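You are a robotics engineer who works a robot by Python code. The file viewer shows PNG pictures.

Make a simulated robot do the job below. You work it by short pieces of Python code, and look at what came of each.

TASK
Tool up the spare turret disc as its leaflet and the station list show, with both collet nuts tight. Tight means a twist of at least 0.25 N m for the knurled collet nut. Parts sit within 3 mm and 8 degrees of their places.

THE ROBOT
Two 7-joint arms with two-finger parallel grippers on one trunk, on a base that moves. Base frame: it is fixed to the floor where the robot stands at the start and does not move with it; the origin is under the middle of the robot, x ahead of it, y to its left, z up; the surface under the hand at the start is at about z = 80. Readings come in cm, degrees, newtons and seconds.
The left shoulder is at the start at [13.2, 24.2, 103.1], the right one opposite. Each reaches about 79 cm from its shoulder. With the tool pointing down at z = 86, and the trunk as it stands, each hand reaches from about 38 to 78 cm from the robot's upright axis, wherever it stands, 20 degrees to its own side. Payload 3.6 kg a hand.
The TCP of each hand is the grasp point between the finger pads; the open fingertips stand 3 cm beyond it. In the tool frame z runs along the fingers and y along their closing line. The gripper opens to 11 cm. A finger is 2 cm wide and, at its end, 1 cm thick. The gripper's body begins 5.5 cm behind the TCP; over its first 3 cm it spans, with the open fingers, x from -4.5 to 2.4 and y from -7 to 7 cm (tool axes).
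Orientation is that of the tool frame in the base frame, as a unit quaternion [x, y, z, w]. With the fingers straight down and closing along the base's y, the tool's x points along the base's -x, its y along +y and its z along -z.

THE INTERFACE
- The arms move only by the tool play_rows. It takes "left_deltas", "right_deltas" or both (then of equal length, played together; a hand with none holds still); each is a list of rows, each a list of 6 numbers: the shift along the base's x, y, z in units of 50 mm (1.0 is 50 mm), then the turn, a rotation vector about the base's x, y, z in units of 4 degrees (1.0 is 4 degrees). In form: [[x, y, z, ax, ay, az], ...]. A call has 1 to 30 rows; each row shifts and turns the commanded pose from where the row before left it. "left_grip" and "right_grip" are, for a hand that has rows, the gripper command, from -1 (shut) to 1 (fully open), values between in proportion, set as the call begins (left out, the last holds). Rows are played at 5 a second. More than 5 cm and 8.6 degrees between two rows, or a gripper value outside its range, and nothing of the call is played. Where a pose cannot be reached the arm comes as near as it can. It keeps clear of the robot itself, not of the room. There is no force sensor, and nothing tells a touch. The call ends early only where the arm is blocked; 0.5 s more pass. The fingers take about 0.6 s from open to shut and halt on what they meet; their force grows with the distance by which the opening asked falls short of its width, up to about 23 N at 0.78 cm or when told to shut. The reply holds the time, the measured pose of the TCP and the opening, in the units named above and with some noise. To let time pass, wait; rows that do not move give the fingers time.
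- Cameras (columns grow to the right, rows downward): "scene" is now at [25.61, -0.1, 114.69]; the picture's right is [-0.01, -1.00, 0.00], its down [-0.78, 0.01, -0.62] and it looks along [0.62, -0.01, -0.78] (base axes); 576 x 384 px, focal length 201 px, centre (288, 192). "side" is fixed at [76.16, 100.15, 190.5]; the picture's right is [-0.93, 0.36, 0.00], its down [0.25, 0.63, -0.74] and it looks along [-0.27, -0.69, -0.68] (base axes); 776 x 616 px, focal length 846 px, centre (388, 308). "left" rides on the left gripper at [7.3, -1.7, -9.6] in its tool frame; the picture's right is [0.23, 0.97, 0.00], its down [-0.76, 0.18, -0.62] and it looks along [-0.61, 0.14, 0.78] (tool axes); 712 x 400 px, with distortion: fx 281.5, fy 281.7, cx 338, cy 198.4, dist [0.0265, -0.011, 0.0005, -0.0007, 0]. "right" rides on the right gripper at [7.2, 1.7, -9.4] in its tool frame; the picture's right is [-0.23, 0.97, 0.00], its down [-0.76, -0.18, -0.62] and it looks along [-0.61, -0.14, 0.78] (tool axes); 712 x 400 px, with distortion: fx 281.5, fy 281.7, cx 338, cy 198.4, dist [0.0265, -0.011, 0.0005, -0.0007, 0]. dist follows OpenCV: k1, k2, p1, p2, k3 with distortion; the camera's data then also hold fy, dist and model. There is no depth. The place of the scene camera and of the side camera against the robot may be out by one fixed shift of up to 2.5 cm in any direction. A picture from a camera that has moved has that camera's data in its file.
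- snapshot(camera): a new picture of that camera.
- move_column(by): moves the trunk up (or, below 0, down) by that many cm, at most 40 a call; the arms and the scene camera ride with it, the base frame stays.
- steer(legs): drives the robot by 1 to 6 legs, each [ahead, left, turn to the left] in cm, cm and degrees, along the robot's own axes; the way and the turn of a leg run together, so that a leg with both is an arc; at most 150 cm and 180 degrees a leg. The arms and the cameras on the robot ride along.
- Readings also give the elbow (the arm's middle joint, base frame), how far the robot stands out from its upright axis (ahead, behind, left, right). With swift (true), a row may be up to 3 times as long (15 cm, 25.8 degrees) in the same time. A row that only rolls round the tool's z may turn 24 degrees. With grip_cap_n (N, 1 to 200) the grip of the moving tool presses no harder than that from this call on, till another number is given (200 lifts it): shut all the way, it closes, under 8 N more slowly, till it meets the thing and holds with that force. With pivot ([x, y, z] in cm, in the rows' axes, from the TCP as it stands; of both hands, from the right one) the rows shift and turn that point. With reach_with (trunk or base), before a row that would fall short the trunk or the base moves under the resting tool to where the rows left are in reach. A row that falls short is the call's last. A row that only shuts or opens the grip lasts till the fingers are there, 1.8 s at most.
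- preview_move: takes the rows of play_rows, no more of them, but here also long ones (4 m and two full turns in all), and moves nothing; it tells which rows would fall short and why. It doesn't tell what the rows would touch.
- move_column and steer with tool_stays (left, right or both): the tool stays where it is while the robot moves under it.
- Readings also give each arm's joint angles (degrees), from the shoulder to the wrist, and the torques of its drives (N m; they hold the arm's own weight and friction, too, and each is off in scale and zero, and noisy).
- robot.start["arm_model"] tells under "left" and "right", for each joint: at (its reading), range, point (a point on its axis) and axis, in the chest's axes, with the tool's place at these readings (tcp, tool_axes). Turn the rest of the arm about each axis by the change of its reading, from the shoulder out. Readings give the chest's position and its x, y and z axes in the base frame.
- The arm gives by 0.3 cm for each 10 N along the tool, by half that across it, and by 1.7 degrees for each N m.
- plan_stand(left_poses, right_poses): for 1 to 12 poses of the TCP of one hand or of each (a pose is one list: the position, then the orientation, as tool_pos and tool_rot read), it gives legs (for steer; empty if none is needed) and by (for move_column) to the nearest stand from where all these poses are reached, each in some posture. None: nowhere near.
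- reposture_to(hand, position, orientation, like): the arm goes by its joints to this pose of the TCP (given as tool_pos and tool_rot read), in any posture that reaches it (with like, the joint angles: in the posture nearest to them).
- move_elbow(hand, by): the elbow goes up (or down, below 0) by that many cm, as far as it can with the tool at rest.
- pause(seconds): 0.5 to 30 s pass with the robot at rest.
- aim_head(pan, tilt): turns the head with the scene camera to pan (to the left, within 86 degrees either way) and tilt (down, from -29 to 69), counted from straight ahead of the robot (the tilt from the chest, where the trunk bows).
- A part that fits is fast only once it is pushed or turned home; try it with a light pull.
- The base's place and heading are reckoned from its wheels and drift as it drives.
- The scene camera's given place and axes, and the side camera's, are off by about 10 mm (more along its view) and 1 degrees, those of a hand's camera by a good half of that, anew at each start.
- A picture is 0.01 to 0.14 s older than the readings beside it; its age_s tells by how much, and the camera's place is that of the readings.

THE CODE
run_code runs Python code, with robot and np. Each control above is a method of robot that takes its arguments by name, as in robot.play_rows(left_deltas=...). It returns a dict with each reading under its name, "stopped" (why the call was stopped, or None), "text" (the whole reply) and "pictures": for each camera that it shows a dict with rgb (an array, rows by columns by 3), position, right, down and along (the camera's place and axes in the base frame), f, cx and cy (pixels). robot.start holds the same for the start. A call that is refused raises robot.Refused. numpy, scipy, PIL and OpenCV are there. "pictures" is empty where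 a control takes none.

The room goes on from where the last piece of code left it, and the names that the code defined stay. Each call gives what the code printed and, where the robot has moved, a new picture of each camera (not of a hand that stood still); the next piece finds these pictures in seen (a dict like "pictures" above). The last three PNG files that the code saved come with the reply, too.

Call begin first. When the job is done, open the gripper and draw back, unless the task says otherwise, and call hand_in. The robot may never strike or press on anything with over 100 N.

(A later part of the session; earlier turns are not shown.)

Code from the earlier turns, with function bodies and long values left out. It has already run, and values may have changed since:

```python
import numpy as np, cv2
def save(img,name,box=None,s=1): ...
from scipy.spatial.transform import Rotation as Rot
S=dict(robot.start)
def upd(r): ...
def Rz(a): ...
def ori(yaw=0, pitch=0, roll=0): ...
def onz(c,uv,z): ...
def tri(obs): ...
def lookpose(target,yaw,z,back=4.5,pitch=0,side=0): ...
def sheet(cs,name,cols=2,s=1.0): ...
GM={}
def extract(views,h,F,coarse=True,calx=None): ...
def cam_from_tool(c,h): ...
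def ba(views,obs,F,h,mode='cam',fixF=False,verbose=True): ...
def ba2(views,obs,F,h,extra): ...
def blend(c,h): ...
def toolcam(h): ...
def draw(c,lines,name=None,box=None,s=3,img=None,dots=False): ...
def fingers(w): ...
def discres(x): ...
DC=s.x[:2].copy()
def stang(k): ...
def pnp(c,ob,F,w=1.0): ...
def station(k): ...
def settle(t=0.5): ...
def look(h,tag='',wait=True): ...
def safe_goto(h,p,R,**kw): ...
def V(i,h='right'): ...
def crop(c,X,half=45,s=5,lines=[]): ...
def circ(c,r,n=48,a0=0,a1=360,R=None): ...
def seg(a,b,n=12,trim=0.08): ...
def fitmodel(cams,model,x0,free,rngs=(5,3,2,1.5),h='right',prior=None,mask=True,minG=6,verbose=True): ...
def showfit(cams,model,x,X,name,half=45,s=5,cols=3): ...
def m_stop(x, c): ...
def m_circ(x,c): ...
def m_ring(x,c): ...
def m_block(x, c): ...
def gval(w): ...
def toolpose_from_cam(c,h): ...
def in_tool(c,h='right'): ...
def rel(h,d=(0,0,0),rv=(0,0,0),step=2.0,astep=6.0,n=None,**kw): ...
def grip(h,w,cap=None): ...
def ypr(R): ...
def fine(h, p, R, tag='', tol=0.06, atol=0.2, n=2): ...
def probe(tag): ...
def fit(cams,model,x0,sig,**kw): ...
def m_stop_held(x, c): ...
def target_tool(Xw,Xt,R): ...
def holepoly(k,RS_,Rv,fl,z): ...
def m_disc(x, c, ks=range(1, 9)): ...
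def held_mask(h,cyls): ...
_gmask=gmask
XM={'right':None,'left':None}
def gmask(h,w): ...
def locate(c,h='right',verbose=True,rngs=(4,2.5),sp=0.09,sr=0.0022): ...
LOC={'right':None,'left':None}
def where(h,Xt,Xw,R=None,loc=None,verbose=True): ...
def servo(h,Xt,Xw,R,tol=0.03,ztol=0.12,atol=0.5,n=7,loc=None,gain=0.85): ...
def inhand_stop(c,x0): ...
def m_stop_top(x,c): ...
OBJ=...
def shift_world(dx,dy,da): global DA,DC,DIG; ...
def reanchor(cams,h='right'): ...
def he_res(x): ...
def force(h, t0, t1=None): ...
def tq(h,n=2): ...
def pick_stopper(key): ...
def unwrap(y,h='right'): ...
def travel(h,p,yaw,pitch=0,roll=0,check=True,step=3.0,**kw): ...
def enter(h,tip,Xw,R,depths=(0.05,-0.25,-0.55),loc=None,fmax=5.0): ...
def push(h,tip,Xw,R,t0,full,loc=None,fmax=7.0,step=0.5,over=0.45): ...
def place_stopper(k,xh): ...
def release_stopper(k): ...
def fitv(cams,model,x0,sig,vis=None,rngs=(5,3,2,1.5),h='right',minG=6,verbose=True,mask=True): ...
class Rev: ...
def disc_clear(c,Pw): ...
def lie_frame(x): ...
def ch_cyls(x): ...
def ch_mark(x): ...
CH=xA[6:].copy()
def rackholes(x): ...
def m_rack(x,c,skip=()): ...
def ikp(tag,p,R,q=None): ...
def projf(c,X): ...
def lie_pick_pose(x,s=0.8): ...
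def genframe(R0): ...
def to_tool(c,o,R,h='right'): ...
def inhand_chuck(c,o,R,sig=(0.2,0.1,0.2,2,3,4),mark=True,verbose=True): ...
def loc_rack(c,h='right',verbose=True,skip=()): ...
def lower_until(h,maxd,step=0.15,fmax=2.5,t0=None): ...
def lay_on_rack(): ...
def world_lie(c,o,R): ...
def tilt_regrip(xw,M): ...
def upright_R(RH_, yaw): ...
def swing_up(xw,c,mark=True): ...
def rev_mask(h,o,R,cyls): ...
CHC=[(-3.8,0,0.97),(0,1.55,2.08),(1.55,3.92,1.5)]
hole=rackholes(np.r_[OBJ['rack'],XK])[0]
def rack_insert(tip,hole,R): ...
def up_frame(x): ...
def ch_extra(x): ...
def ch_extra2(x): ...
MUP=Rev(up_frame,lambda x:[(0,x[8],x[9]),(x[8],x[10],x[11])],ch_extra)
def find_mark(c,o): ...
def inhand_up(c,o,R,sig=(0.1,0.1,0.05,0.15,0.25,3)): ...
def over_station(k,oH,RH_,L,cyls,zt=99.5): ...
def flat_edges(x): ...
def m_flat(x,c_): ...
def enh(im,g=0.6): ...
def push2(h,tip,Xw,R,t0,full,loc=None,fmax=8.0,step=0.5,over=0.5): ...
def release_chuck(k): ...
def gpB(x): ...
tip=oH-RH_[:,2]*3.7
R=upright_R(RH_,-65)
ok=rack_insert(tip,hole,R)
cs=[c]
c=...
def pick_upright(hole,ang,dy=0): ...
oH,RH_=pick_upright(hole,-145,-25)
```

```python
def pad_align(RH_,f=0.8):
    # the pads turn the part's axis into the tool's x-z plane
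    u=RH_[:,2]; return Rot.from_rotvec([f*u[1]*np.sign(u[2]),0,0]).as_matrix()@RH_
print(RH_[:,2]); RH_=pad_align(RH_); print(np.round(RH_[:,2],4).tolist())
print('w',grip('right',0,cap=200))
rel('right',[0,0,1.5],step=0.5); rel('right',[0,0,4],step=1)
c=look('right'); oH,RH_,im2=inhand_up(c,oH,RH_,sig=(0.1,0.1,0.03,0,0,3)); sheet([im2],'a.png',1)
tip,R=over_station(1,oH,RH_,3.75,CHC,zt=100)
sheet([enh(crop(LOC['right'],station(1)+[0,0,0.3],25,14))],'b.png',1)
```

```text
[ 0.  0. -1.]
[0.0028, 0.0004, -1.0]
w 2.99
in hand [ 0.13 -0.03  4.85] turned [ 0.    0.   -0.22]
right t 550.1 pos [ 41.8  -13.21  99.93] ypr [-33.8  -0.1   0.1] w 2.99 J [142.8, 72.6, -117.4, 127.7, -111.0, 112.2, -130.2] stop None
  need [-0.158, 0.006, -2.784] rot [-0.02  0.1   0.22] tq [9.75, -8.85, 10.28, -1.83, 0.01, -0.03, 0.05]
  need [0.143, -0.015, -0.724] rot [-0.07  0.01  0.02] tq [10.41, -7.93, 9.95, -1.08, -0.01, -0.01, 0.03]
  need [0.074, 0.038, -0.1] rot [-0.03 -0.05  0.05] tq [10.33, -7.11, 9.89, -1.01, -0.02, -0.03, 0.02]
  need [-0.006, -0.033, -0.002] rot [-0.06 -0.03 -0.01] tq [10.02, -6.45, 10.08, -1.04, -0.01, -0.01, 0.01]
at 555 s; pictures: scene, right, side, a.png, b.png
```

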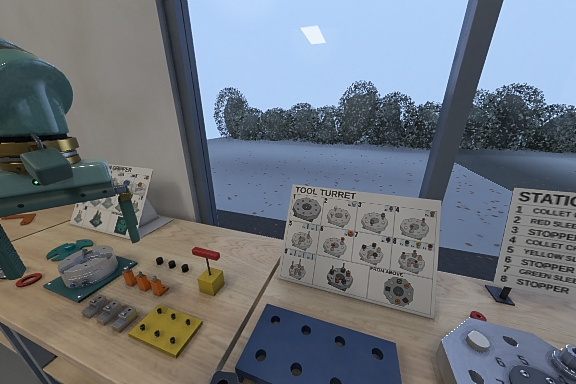

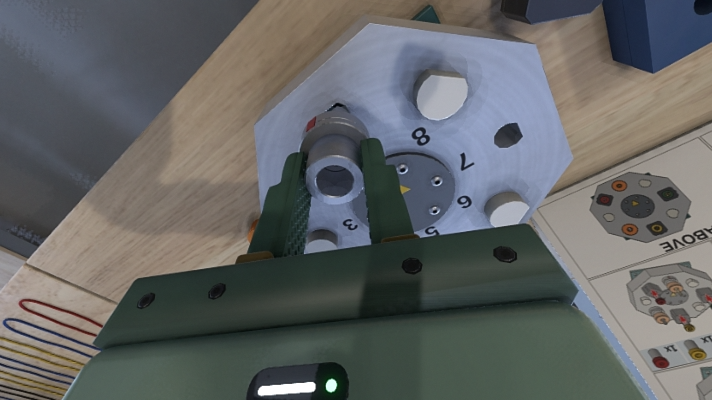

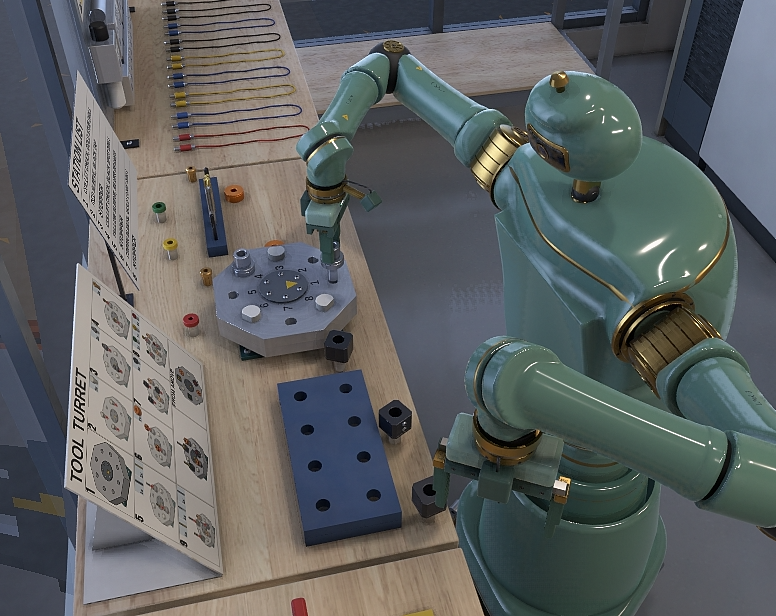

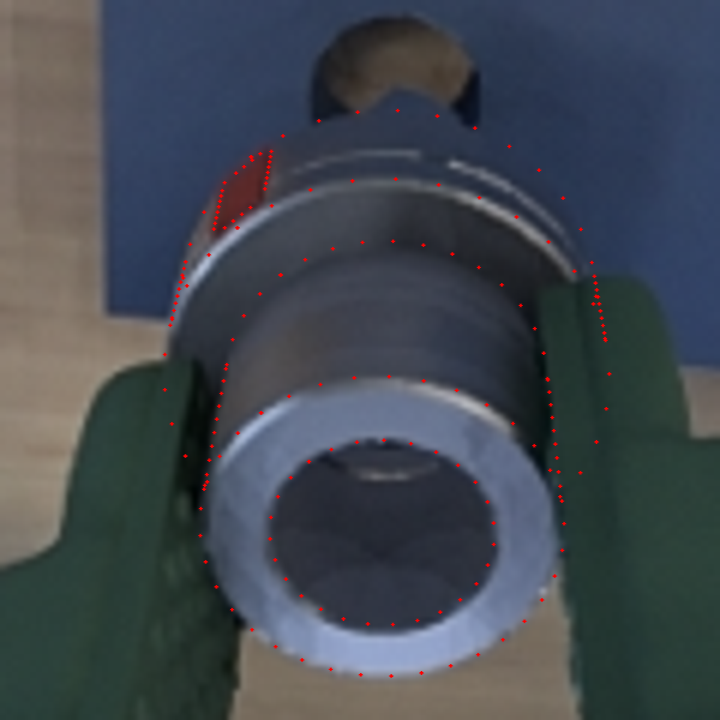

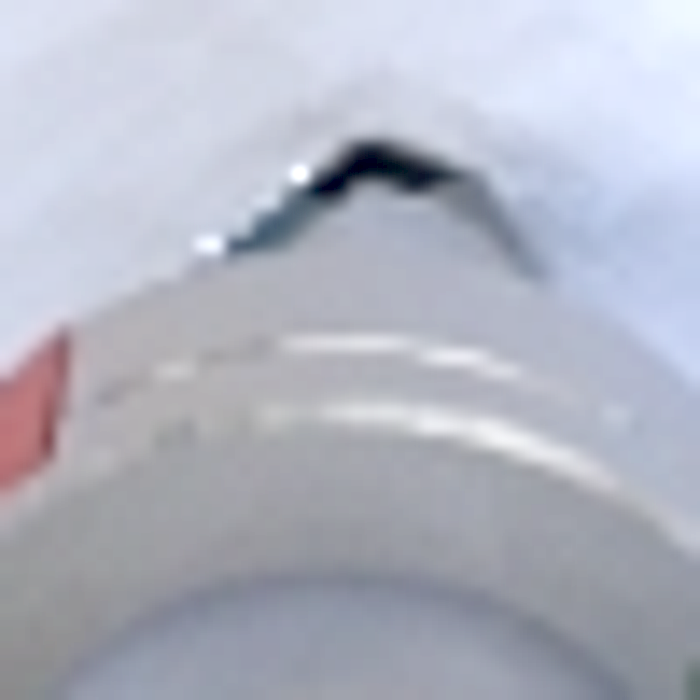

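```python
off=R.apply([0.03,0,0])
ok,t0=enter('right',tip,station(1)+off,R,depths=(0.05,-0.25,-0.5),fmax=6)
if ok:
    d,cmd=push2('right',tip,station(1),R,t0,3.75,step=0.45,fmax=9,over=0.6); print(d)
    if d>3.68: release_chuck(1)
```

```text
depth -0.23 lat [0.005, 0.015] F [-0.8 -1.3  0.2] rot [-0.04 -0.04  0.03]
  depth 0.35 lat [-0.017, 0.017] F [ 2.1  1.7 -0.4] rot [-0.19  0.12  0.01]
  depth 0.45 lat [-0.031, 0.009] F [-2.4 -2.9  0.2] rot [-0.13 -0.09  0.02]
  cmd 0.9 depth 0.97 lat [0.008, 0.0] F [ 2.2  0.8 -1.3] rot [-0.13  0.02  0.04]
  cmd 1.35 depth 1.38 lat [0.007, 0.002] F [ 3.9  3.6 -3.1] rot [-0.12  0.07  0.01]
  cmd 1.8 depth 1.84 lat [0.018, -0.008] F [ 7.6  5.9 -4.4] rot [-0.17  0.11  0.  ]
  cmd 2.25 depth 2.15 lat [0.001, -0.009] F [ 2.1  0.7 -2.7] rot [-0.14 -0.1   0.05]
  cmd 2.7 depth 2.64 lat [-0.006, 0.002] F [ 5.1  4.  -5.9] rot [ 0.   -0.12 -0.01]
  cmd 3.15 depth 3.08 lat [0.0, 0.006] F [ 3.6  1.  -4.7] rot [ 0.1  -0.15 -0.  ]
  cmd 3.6 depth 3.46 lat [0.002, -0.004] F [ 3.8  1.3 -5.4] rot [ 0.13 -0.08  0.03]
  cmd 3.75 depth 3.57 lat [0.012, -0.003] F [ 2.4 -0.1 -4.6] rot [ 0.17 -0.27  0.03]
  cmd 3.9 depth 3.67 lat [0.01, 0.004] F [ 0.8  0.7 -4.4] rot [ 0.01 -0.39 -0.07]
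  cmd 4.05 depth 3.75 lat [0.007, 0.005] F [ 1.5 -0.8 -2.1] rot [ 0.19 -0.31  0.04]
  cmd 4.2 depth 3.76 lat [-0.003, 0.009] F [ 0.5 -2.1  3.5] rot [ 0.22 -0.21  0.03]
  cmd 4.35 depth 3.75 lat [-0.001, 0.007] F [-1.  -3.7  7.1] rot [ 0.22 -0.22  0.04]
  cmd 4.5 depth 3.75 lat [-0.003, 0.005] F [-0.8 -3.4  9.4] rot [ 0.2  -0.16  0.05]
3.752004798382117
fit [0.013, -0.005, -0.13, -0.002, -0.001, -0.001] n [283] mad 0.145
fit [41.418, -13.206, 87.383, 171.808, 0.0, 0.0, 3.612, 0.971, 1.545, 2.08, 3.915, 1.505, 0.307, 0.193, 1.375] n [163] mad 0.269
off [ 0.01 -0.03 -0.04] -0.2873283273209495
at 586 s; pictures: scene, right, side, a.png
```

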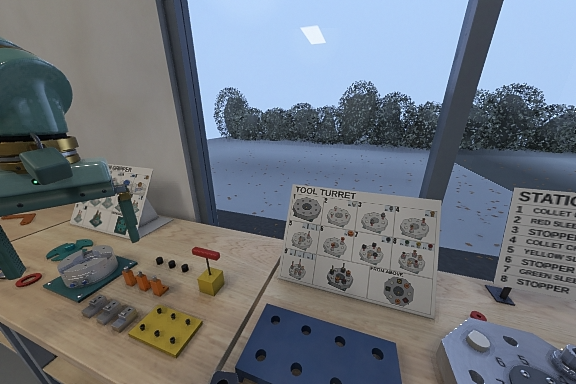

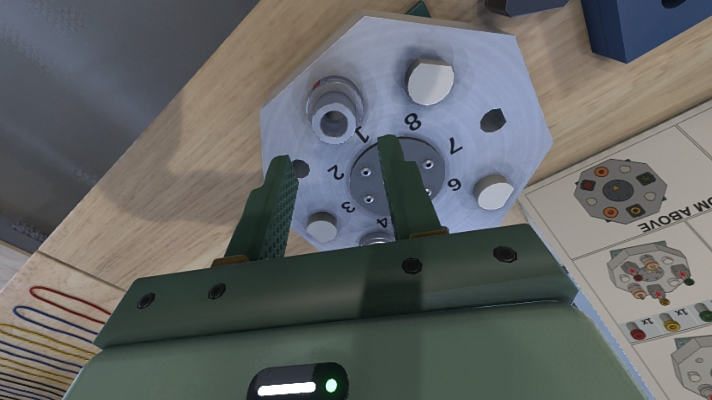

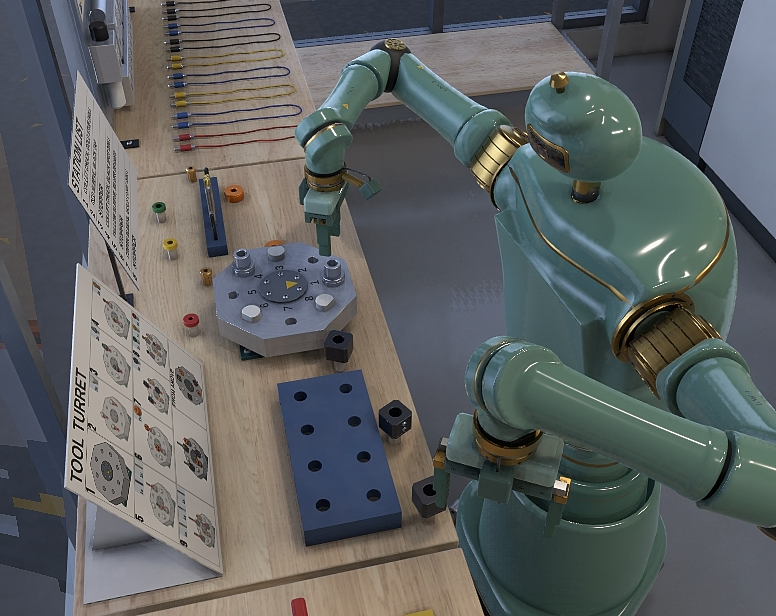

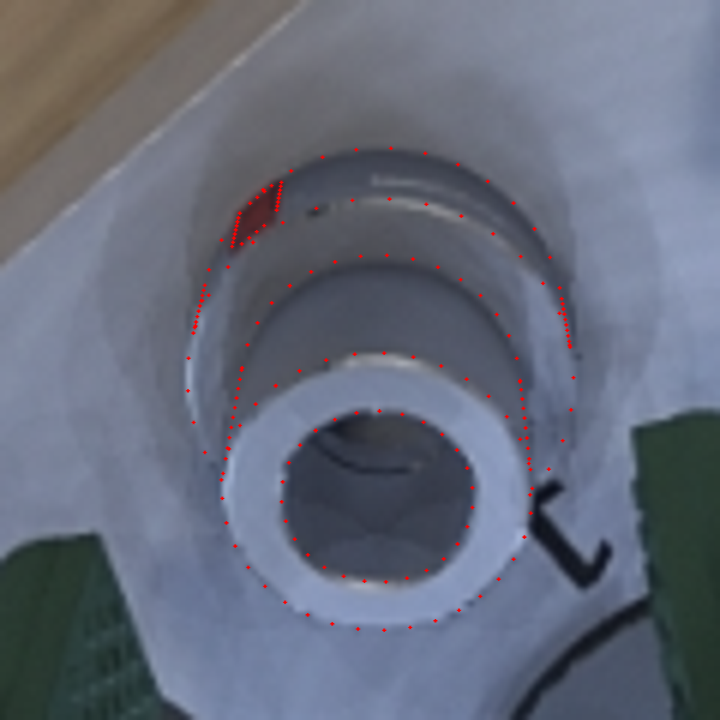

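```python
travel('right',[46,-4,104],-40,grip=1)
r=upd(robot.steer(legs=[[-2.6,-25,0]])); print(r['stopped'],r['robot x, y, heading'],r['chest position'])
GM['right']=_gmask('right',11)
cs=[]
for yaw in(-10,-70,-130):
    pp,o=lookpose(DC,yaw,101.5,4)
    if travel('right',pp,yaw): cs.append(look('right'))
reanchor(cs)
```

```text
right t 587.3 pos [ 45.97  -3.93 104.04] ypr [-40.   -0.2  -0.3] w 11.02 J [135.1, 52.1, -104.8, 117.3, -103.7, 111.4, -113.3] stop None
None [-0.34, -5.73, 0.4] [7.68, -5.6, 111.12]
right t 591.3 pos [ 46.51 -13.62 101.28] ypr [-10.   -0.1  -0.1] w 11.02 J [126.5, 26.2, -100.7, 104.8, -101.6, 102.8, -126.0] stop None
right t 594.7 pos [ 49.1  -10.88 101.51] ypr [-70.2  -0.   -0.2] w 11.02 J [123.4, 20.6, -98.1, 95.8, -104.5, 106.2, -69.9] stop None
right t 597.3 pos [ 53.07 -11.42 101.74] ypr [-129.9    0.1   -0.2] w 11.02 J [120.8, 18.6, -96.8, 85.8, -108.5, 110.0, -19.1] stop None
fit [0.008, 0.047, -0.087, -0.002, -0.001, -0.001] n [421] mad 0.073
fit [-0.013, -0.041, -0.039, 0.001, -0.002, -0.001] n [412] mad 0.07
fit [-0.027, -0.006, 0.008, 0.0, -0.001, -0.001] n [428] mad 0.089
[[ 0.18  0.05 -0.06 -0.11 -0.08 -0.07]
 [ 0.16  0.1  -0.04  0.04 -0.09 -0.08]
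 [ 0.14  0.11 -0.    0.01 -0.05 -0.03]]
disc [ 50.62 -14.35] 172.03273203228218
at 598 s; pictures: scene, right, left, side
```

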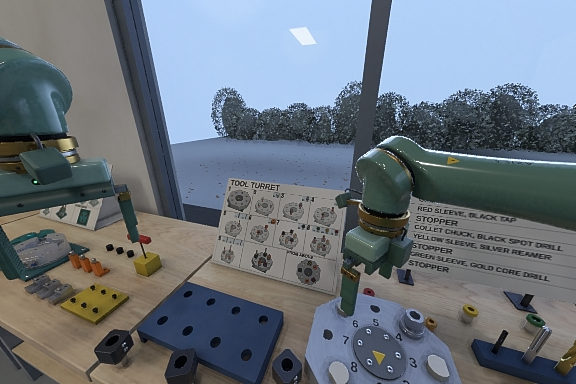

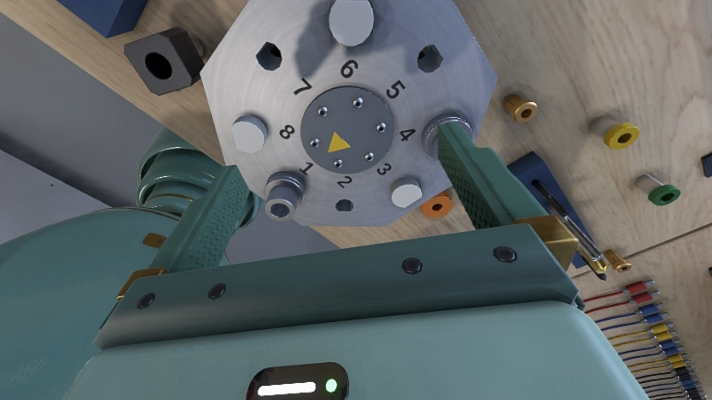

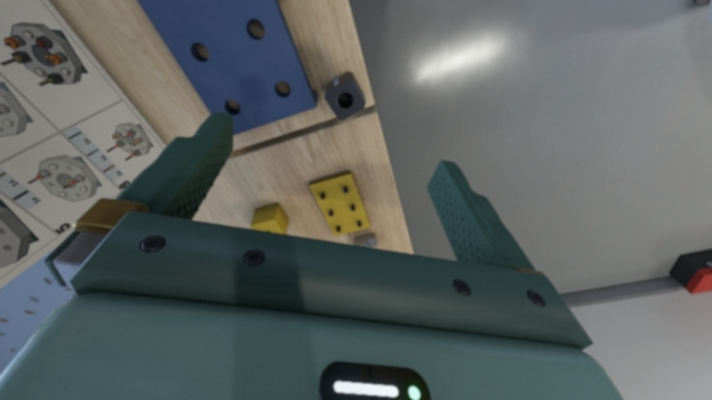

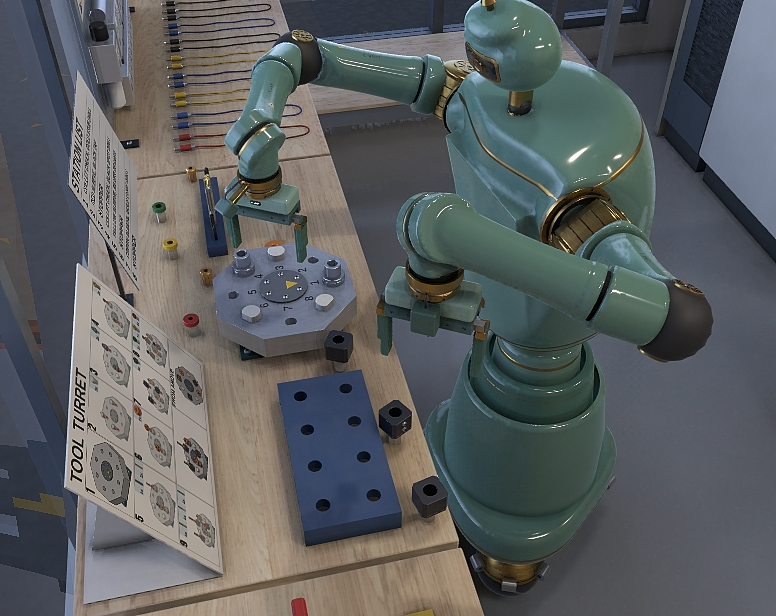

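```python
SR=[]
for pp,yaw,pitch in (([60,-25,101],-90,0),([58,-40,101],-90,0),([52,-45,101],-20,0),([44,-45,98],-15,20),([60,-44,102],-190,0),([60,-24,101],-190,0)):
    if yaw==-190 and pp[1]==-44: travel('right',[48,-45,102],-20,0)
    if travel('right',pp,yaw,pitch): SR.append(look('right','right area'))
print([c['id'] for c in SR])
sheet(SR[:2],'a.png',1,1.8); sheet(SR[2:4],'b.png',1,1.8); sheet(SR[4:],'c.png',1,1.8)
```

```text
right t 599.6 pos [ 60.11 -24.79 101.12] ypr [-89.8  -0.2   0.2] w 11.02 J [123.2, 29.4, -106.5, 74.8, -105.8, 107.5, -81.5] stop None
right t 601.8 pos [ 57.91 -40.08 101.  ] ypr [-90.   -0.2   0.2] w 11.02 J [128.1, 48.7, -112.7, 79.6, -108.4, 108.9, -97.2] stop None
right t 604.8 pos [ 52.09 -45.11 100.8 ] ypr [-19.7   0.2  -0.2] w 11.02 J [137.2, 61.1, -120.4, 92.4, -109.6, 109.2, -168.2] stop None
right t 606.5 pos [ 43.96 -45.06  97.77] ypr [-15.2  20.3   0.2] w 11.02 J [142.3, 86.3, -120.1, 128.7, -131.1, 102.0, -154.3] stop None
right t 608.9 pos [ 47.96 -44.8  102.04] ypr [-19.8  -0.1  -0.5] w 11.02 J [145.4, 66.8, -123.3, 102.4, -111.5, 114.2, -166.3] stop None
right t 615.0 pos [ 59.97 -44.1  102.01] ypr [169.9   0.4   0.4] w 11.02 J [126.1, 47.2, -108.3, 67.7, -114.7, 116.8, -9.9] stop None
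right t 617.4 pos [ 60.35 -23.73 100.86] ypr [169.8  -0.1   0.3] w 11.02 J [118.7, 28.5, -99.4, 73.8, -113.5, 112.8, 18.1] stop None
[289, 290, 291, 292, 293, 294]
at 618 s; pictures: scene, right, side, a.png, b.png, c.png
```

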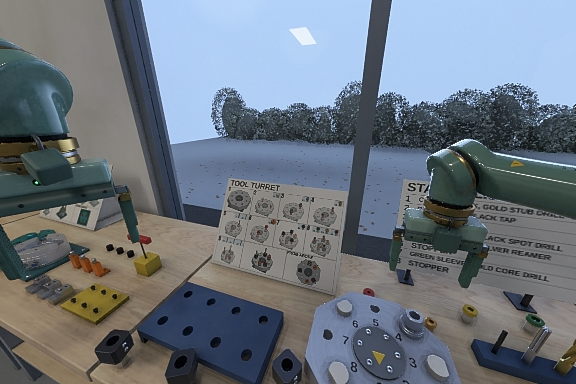

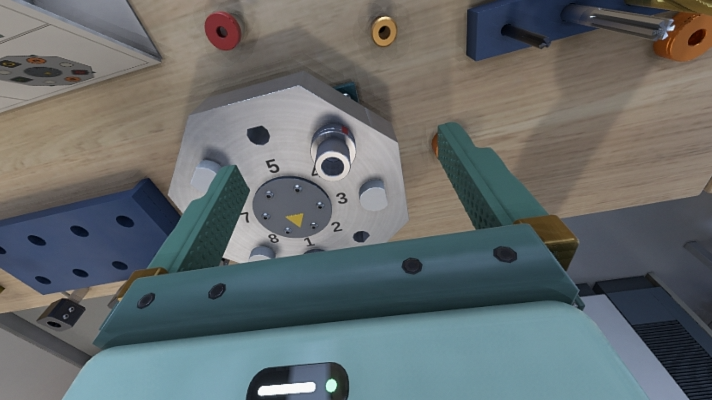

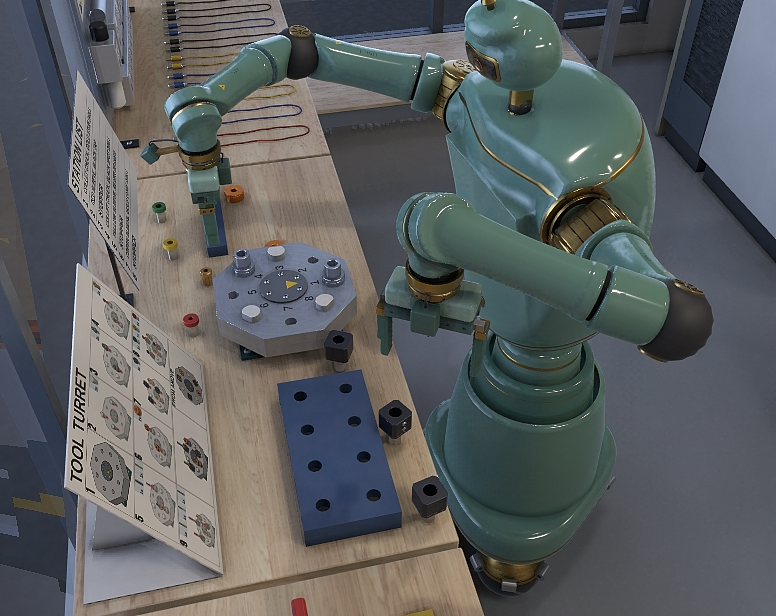

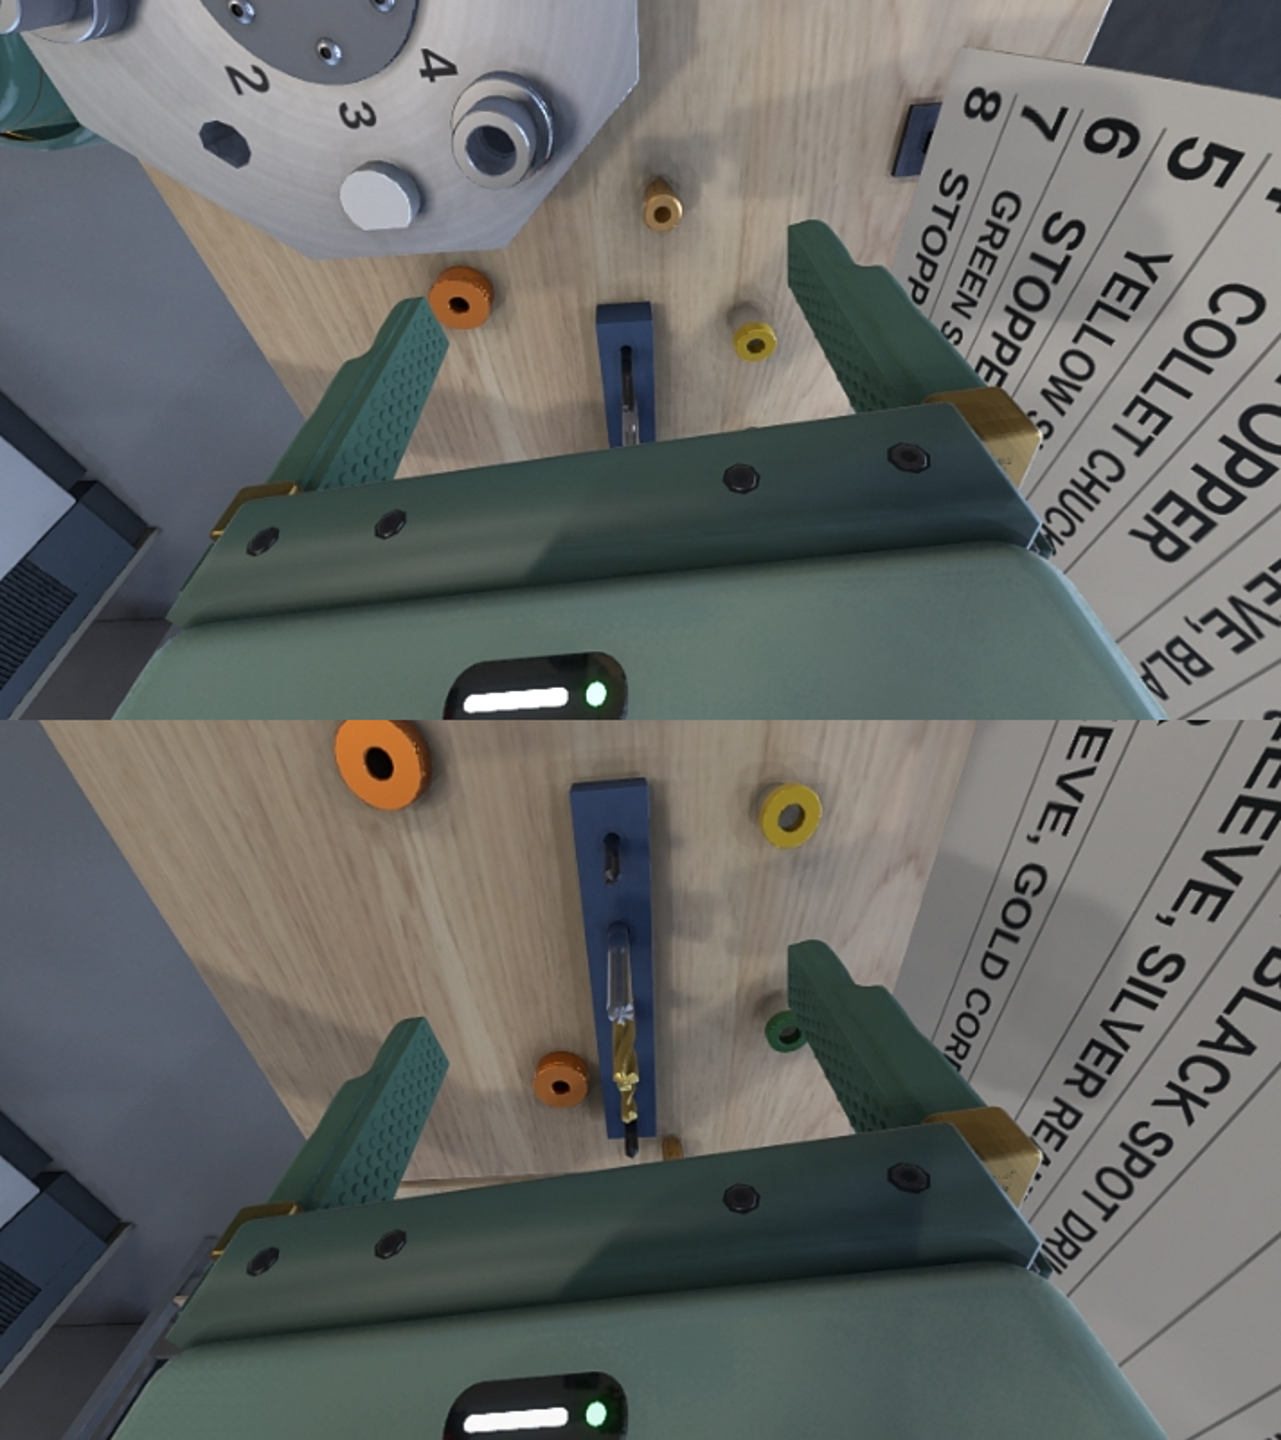

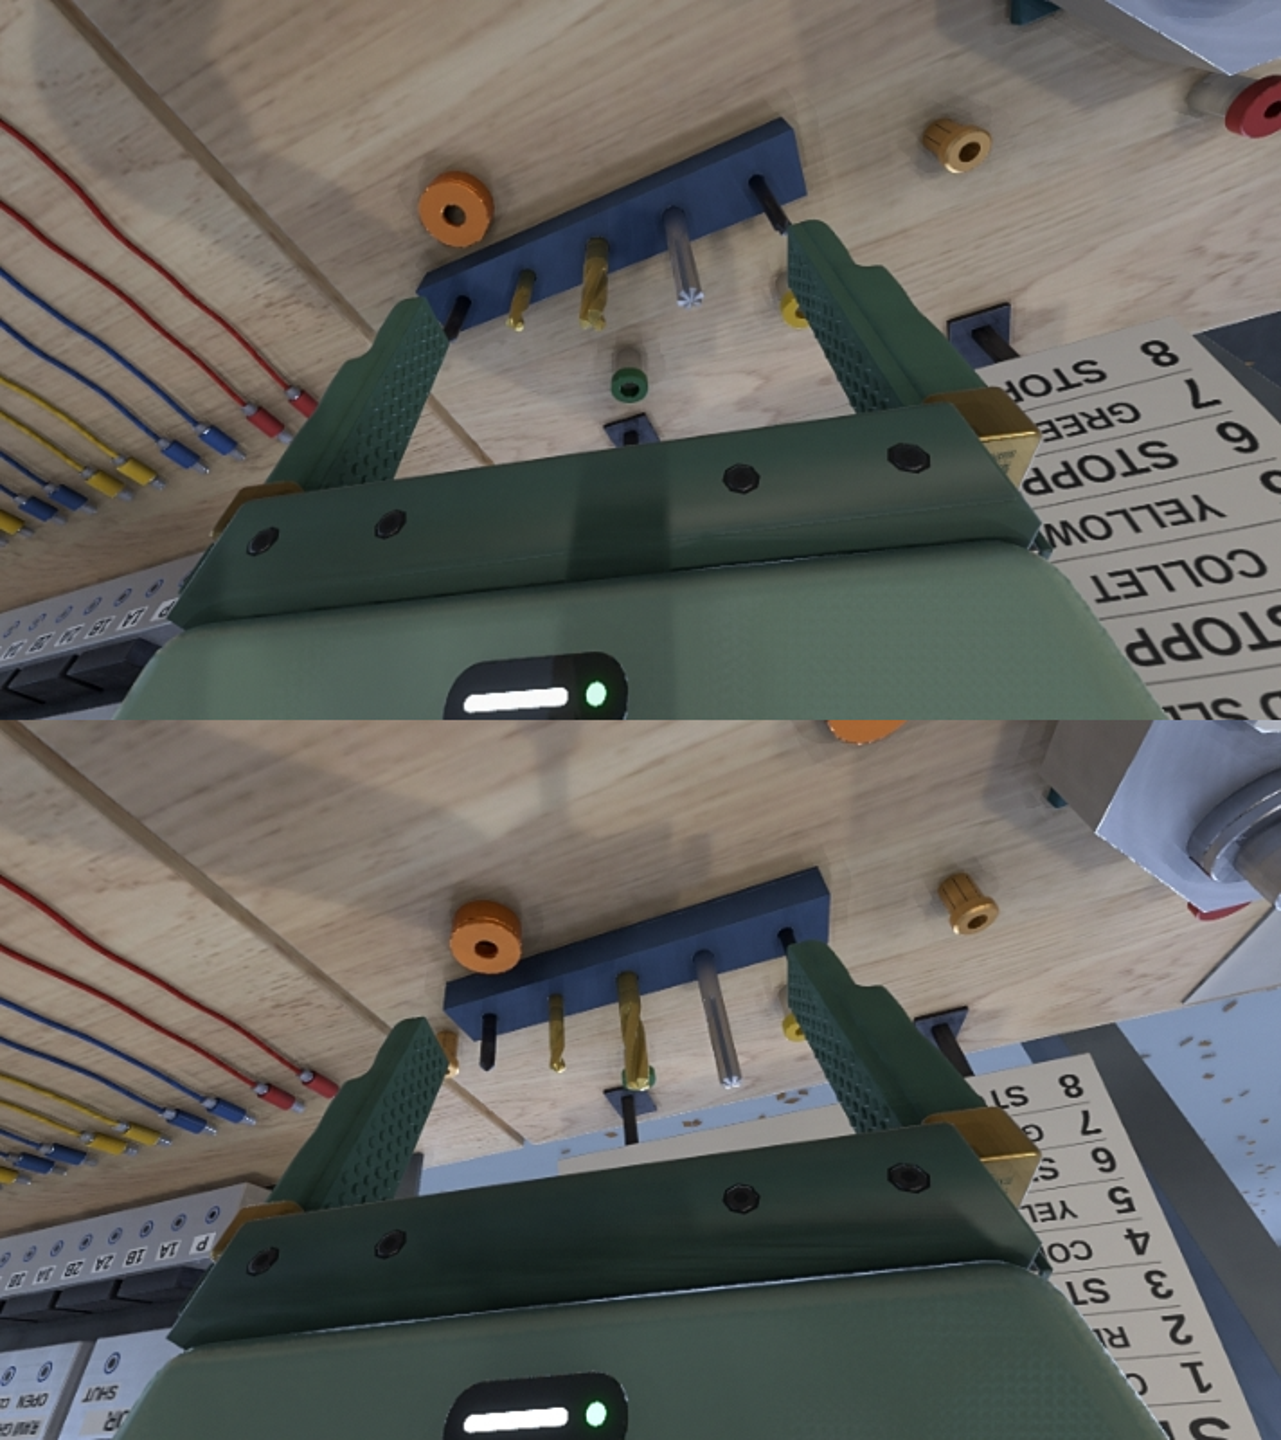

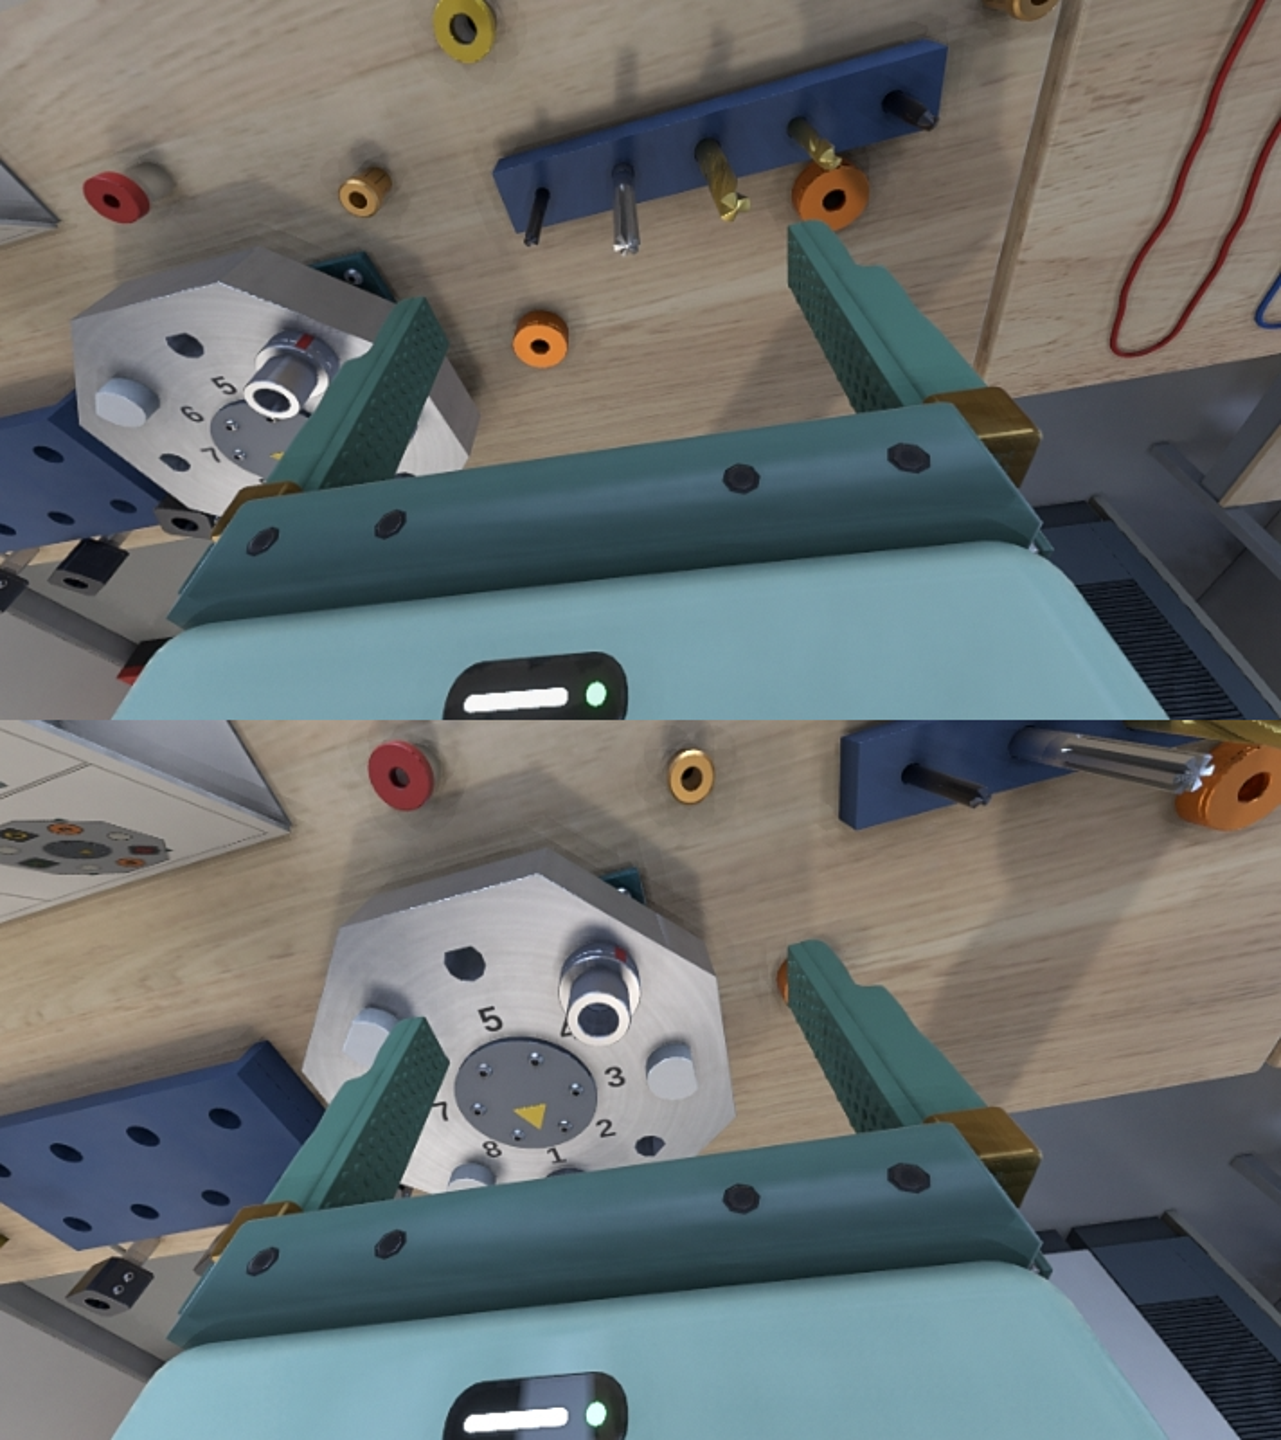

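```python
def q(i,u,v):
    return (SR[i],((u+0.5)/1.8-0.5,(v-(720 if i%2 else 0)+0.5)/1.8-0.5))
pts=dict(
 col1=[q(0,662,214),q(2,969,152),q(3,975,918),q(4,360,197),q(5,691,777)],
 nut1=[q(0,458,304),q(1,379,763),q(4,540,346)],
 nut2=[q(1,560,1086),q(2,453,214),q(3,486,949),q(4,832,200),q(5,1252,787)],
 yel=[q(0,755,345),q(1,791,817),q(4,463,28)],
 grn=[q(1,788,1033),q(2,629,387)],
 red=[q(4,112,201),q(5,399,777)],
 tap_t=[q(1,611,880),q(4,531,241),q(5,983,797)],
 tap_b=[q(1,611,840),q(2,757,183),q(3,785,936),q(4,541,194),q(5,911,772)],
 ream_t=[q(1,621,1013),q(2,690,297),q(3,731,1081),q(4,626,243),q(5,1201,773)],
 ream_b=[q(1,617,932),q(2,674,217),q(3,703,957),q(4,622,174)],
 core_t=[q(1,626,1082),q(2,593,321),q(3,639,1082),q(4,735,206)],
 stub_t=[q(2,516,325),q(3,558,1068),q(4,834,161)],
 spot_t=[q(1,631,1156),q(3,487,1069),q(4,931,123)],
 spot_b=[q(2,461,303),q(3,489,1020),q(4,893,101)],
)
for k,o in pts.items():
    X,e=tri(o); OBJ[k]=np.r_[X,0]; print(k,X,np.round(e,2))
print('col2',onz(*q(4,1034,-2),OBJ['col1'][2]))
sheet([crop(SR[i],OBJ['col1'][:3]-[0,0,1],30,8) for i in(0,2,3,4,5)]+[crop(V(0),[62,-26,82],30,8)],'a.png',3)
```

```text
col1 [ 62.44 -29.18  83.03] [0.08 0.17 0.08 0.07 0.13]
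nut1 [ 47.58 -33.29  81.72] [0.05 0.09 0.04]
nut2 [ 50.77 -55.48  81.74] [0.04 0.12 0.09 0.11 0.09]
yel [ 67.25 -39.67  83.67] [0.03 0.04 0.01]
grn [ 67.29 -52.98  83.44] [0.06 0.06]
red [ 67.78 -16.18  83.55] [0.08 0.08]
tap_t [ 58.27 -39.15  88.57] [0.05 0.06 0.08]
tap_b [ 58.37 -39.13  82.54] [0.12 0.13 0.13 0.07 0.11]
ream_t [ 57.62 -44.14  91.56] [0.04 0.04 0.06 0.11 0.08]
ream_b [ 57.6  -44.09  82.56] [0.04 0.13 0.08 0.07]
core_t [ 56.93 -49.09  90.38] [0.05 0.1  0.12 0.05]
stub_t [ 56.2  -53.96  88.06] [0.1  0.07 0.09]
spot_t [ 55.48 -58.87  86.7 ] [0.03 0.01 0.04]
spot_b [ 55.52 -58.96  82.61] [0.11 0.04 0.15]
col2 [ 57.87 -65.01  83.03]
at 618 s; pictures: a.png
```

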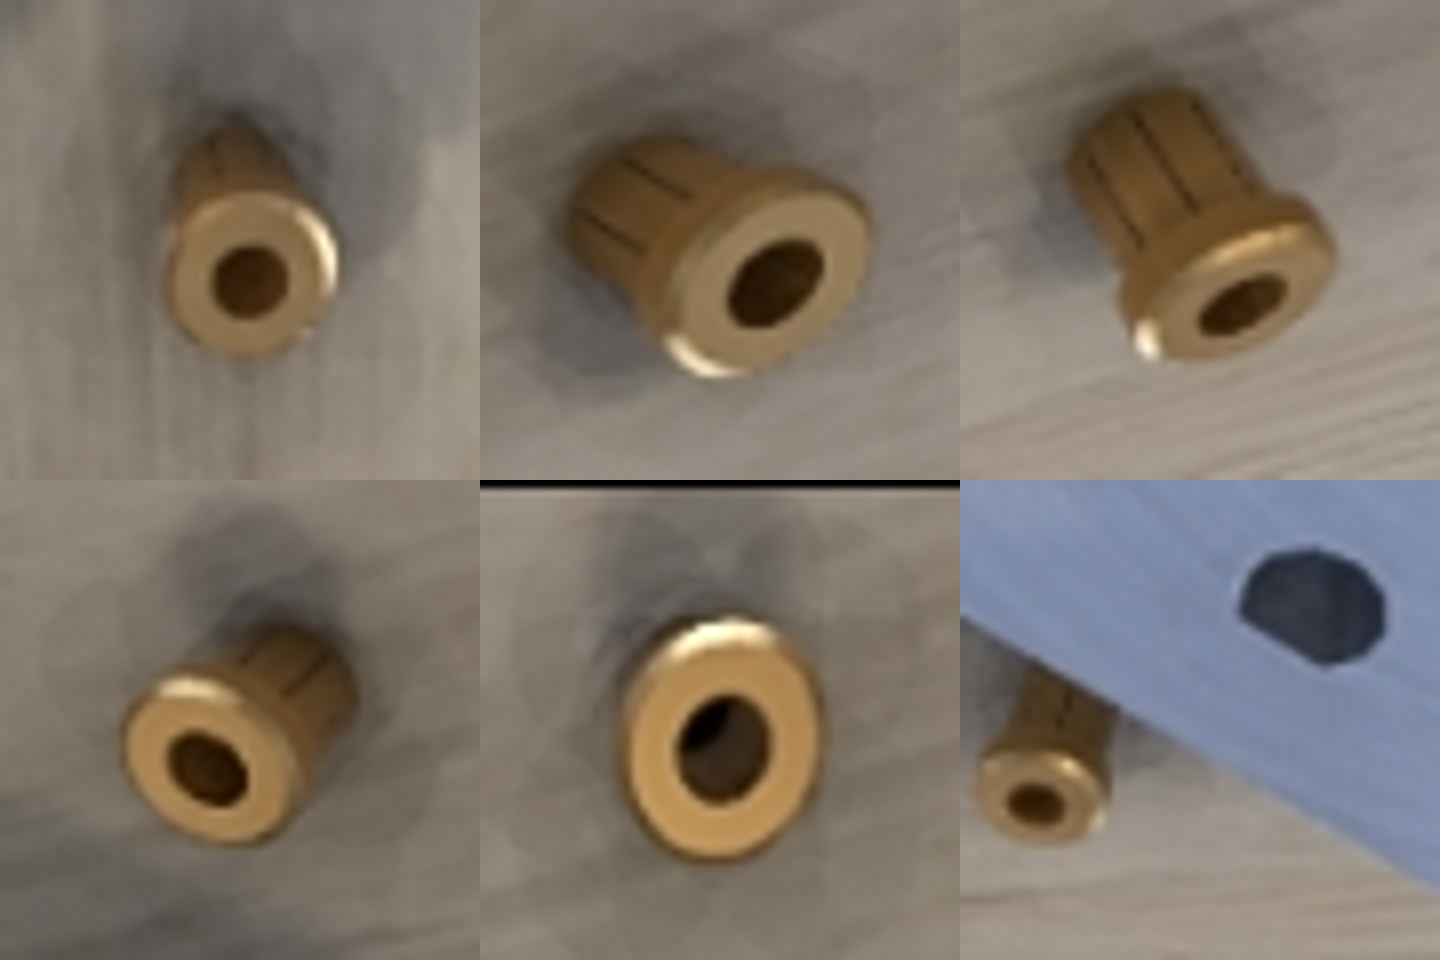

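```python
# sleeve-like part: origin under the head; x[6:]: body len, body r, head h, head R, bore r
def sl_cyls(x): return [(-x[6],0,x[7]),(0,x[8],x[9])]
def sl_extra(x): return [circ([0,0,x[8]],x[10],28)]
MSL=Rev(up_frame,sl_cyls,sl_extra,disc_clear)
cs=[SR[i] for i in(0,2,3,4,5)]
xc=fitv(cs,MSL,[62.44,-29.18,82.45,0,0,0,2.5,0.9,0.6,1.13,0.52],[0.3,0.3,0.3,0,0,0,0.3,0.1,0.2,0.1,0.1],MSL.vis,rngs=(4,3,2,1.5))
sheet([MSL.show(xc,c_,None,30,8) for c_ in cs],'a.png',3)
for yaw in(-30,-60,-100,-150):
    ikp('col1 %d'%yaw,[62.44,-29.18,85.5],ori(yaw),np.array(S['right_joint angles'])*[1,1,1,1,1,1,0]+[0,0,0,0,0,0,-170-yaw])
    ikp('col2 %d'%yaw,[57.9,-65,85.5],ori(yaw),np.array(S['right_joint angles'])*[1,1,1,1,1,1,0]+[0,0,0,0,0,0,-190-yaw])
```

```text
fit [62.464, -29.139, 82.98, 0.0, 0.0, 0.0, 3.136, 0.846, 0.202, 1.078, 0.484] n [130, 120, 135, 128, 93] mad 0.283
col1 -30 [ 105.   31. -108.   68. -108.   90. -141.] err 0.0 margin 31 elbow [ 38.05 -43.25 111.22] wrist [ 62.44 -29.18 104.49]
col2 -30 [ 101.   48. -111.   26.  -98.   94. -172.] err 10.54 margin 0 elbow [ 32.77 -50.98 108.97] wrist [ 57.76 -64.9  104.5 ]
col1 -60 [ 104.   31. -105.   68. -111.   92. -111.] err 0.0 margin 42 elbow [ 37.99 -43.39 110.68] wrist [ 62.44 -29.19 104.49]
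col2 -60 [  99.   47. -104.   23. -105.   97. -172.] err 0.67 margin 0 elbow [ 33.1  -50.57 108.42] wrist [ 57.89 -64.99 104.49]
col1 -100 [ 103.   31. -104.   68. -112.   93.  -72.] err 0.0 margin 43 elbow [ 37.96 -43.45 110.42] wrist [ 62.44 -29.19 104.49]
col2 -100 [  98.   47. -100.   23. -108.   98. -134.] err 0.0 margin 21 elbow [ 33.1  -50.54 108.25] wrist [ 57.9  -65.   104.49]
col1 -150 [ 103.   31. -104.   68. -112.   93.  -22.] err 0.0 margin 43 elbow [ 37.95 -43.46 110.38] wrist [ 62.44 -29.19 104.49]
col2 -150 [  97.   47.  -99.   23. -109.   98.  -84.] err 0.0 margin 21 elbow [ 33.09 -50.55 108.19] wrist [ 57.89 -65.   104.49]
at 618 s; pictures: a.png
```

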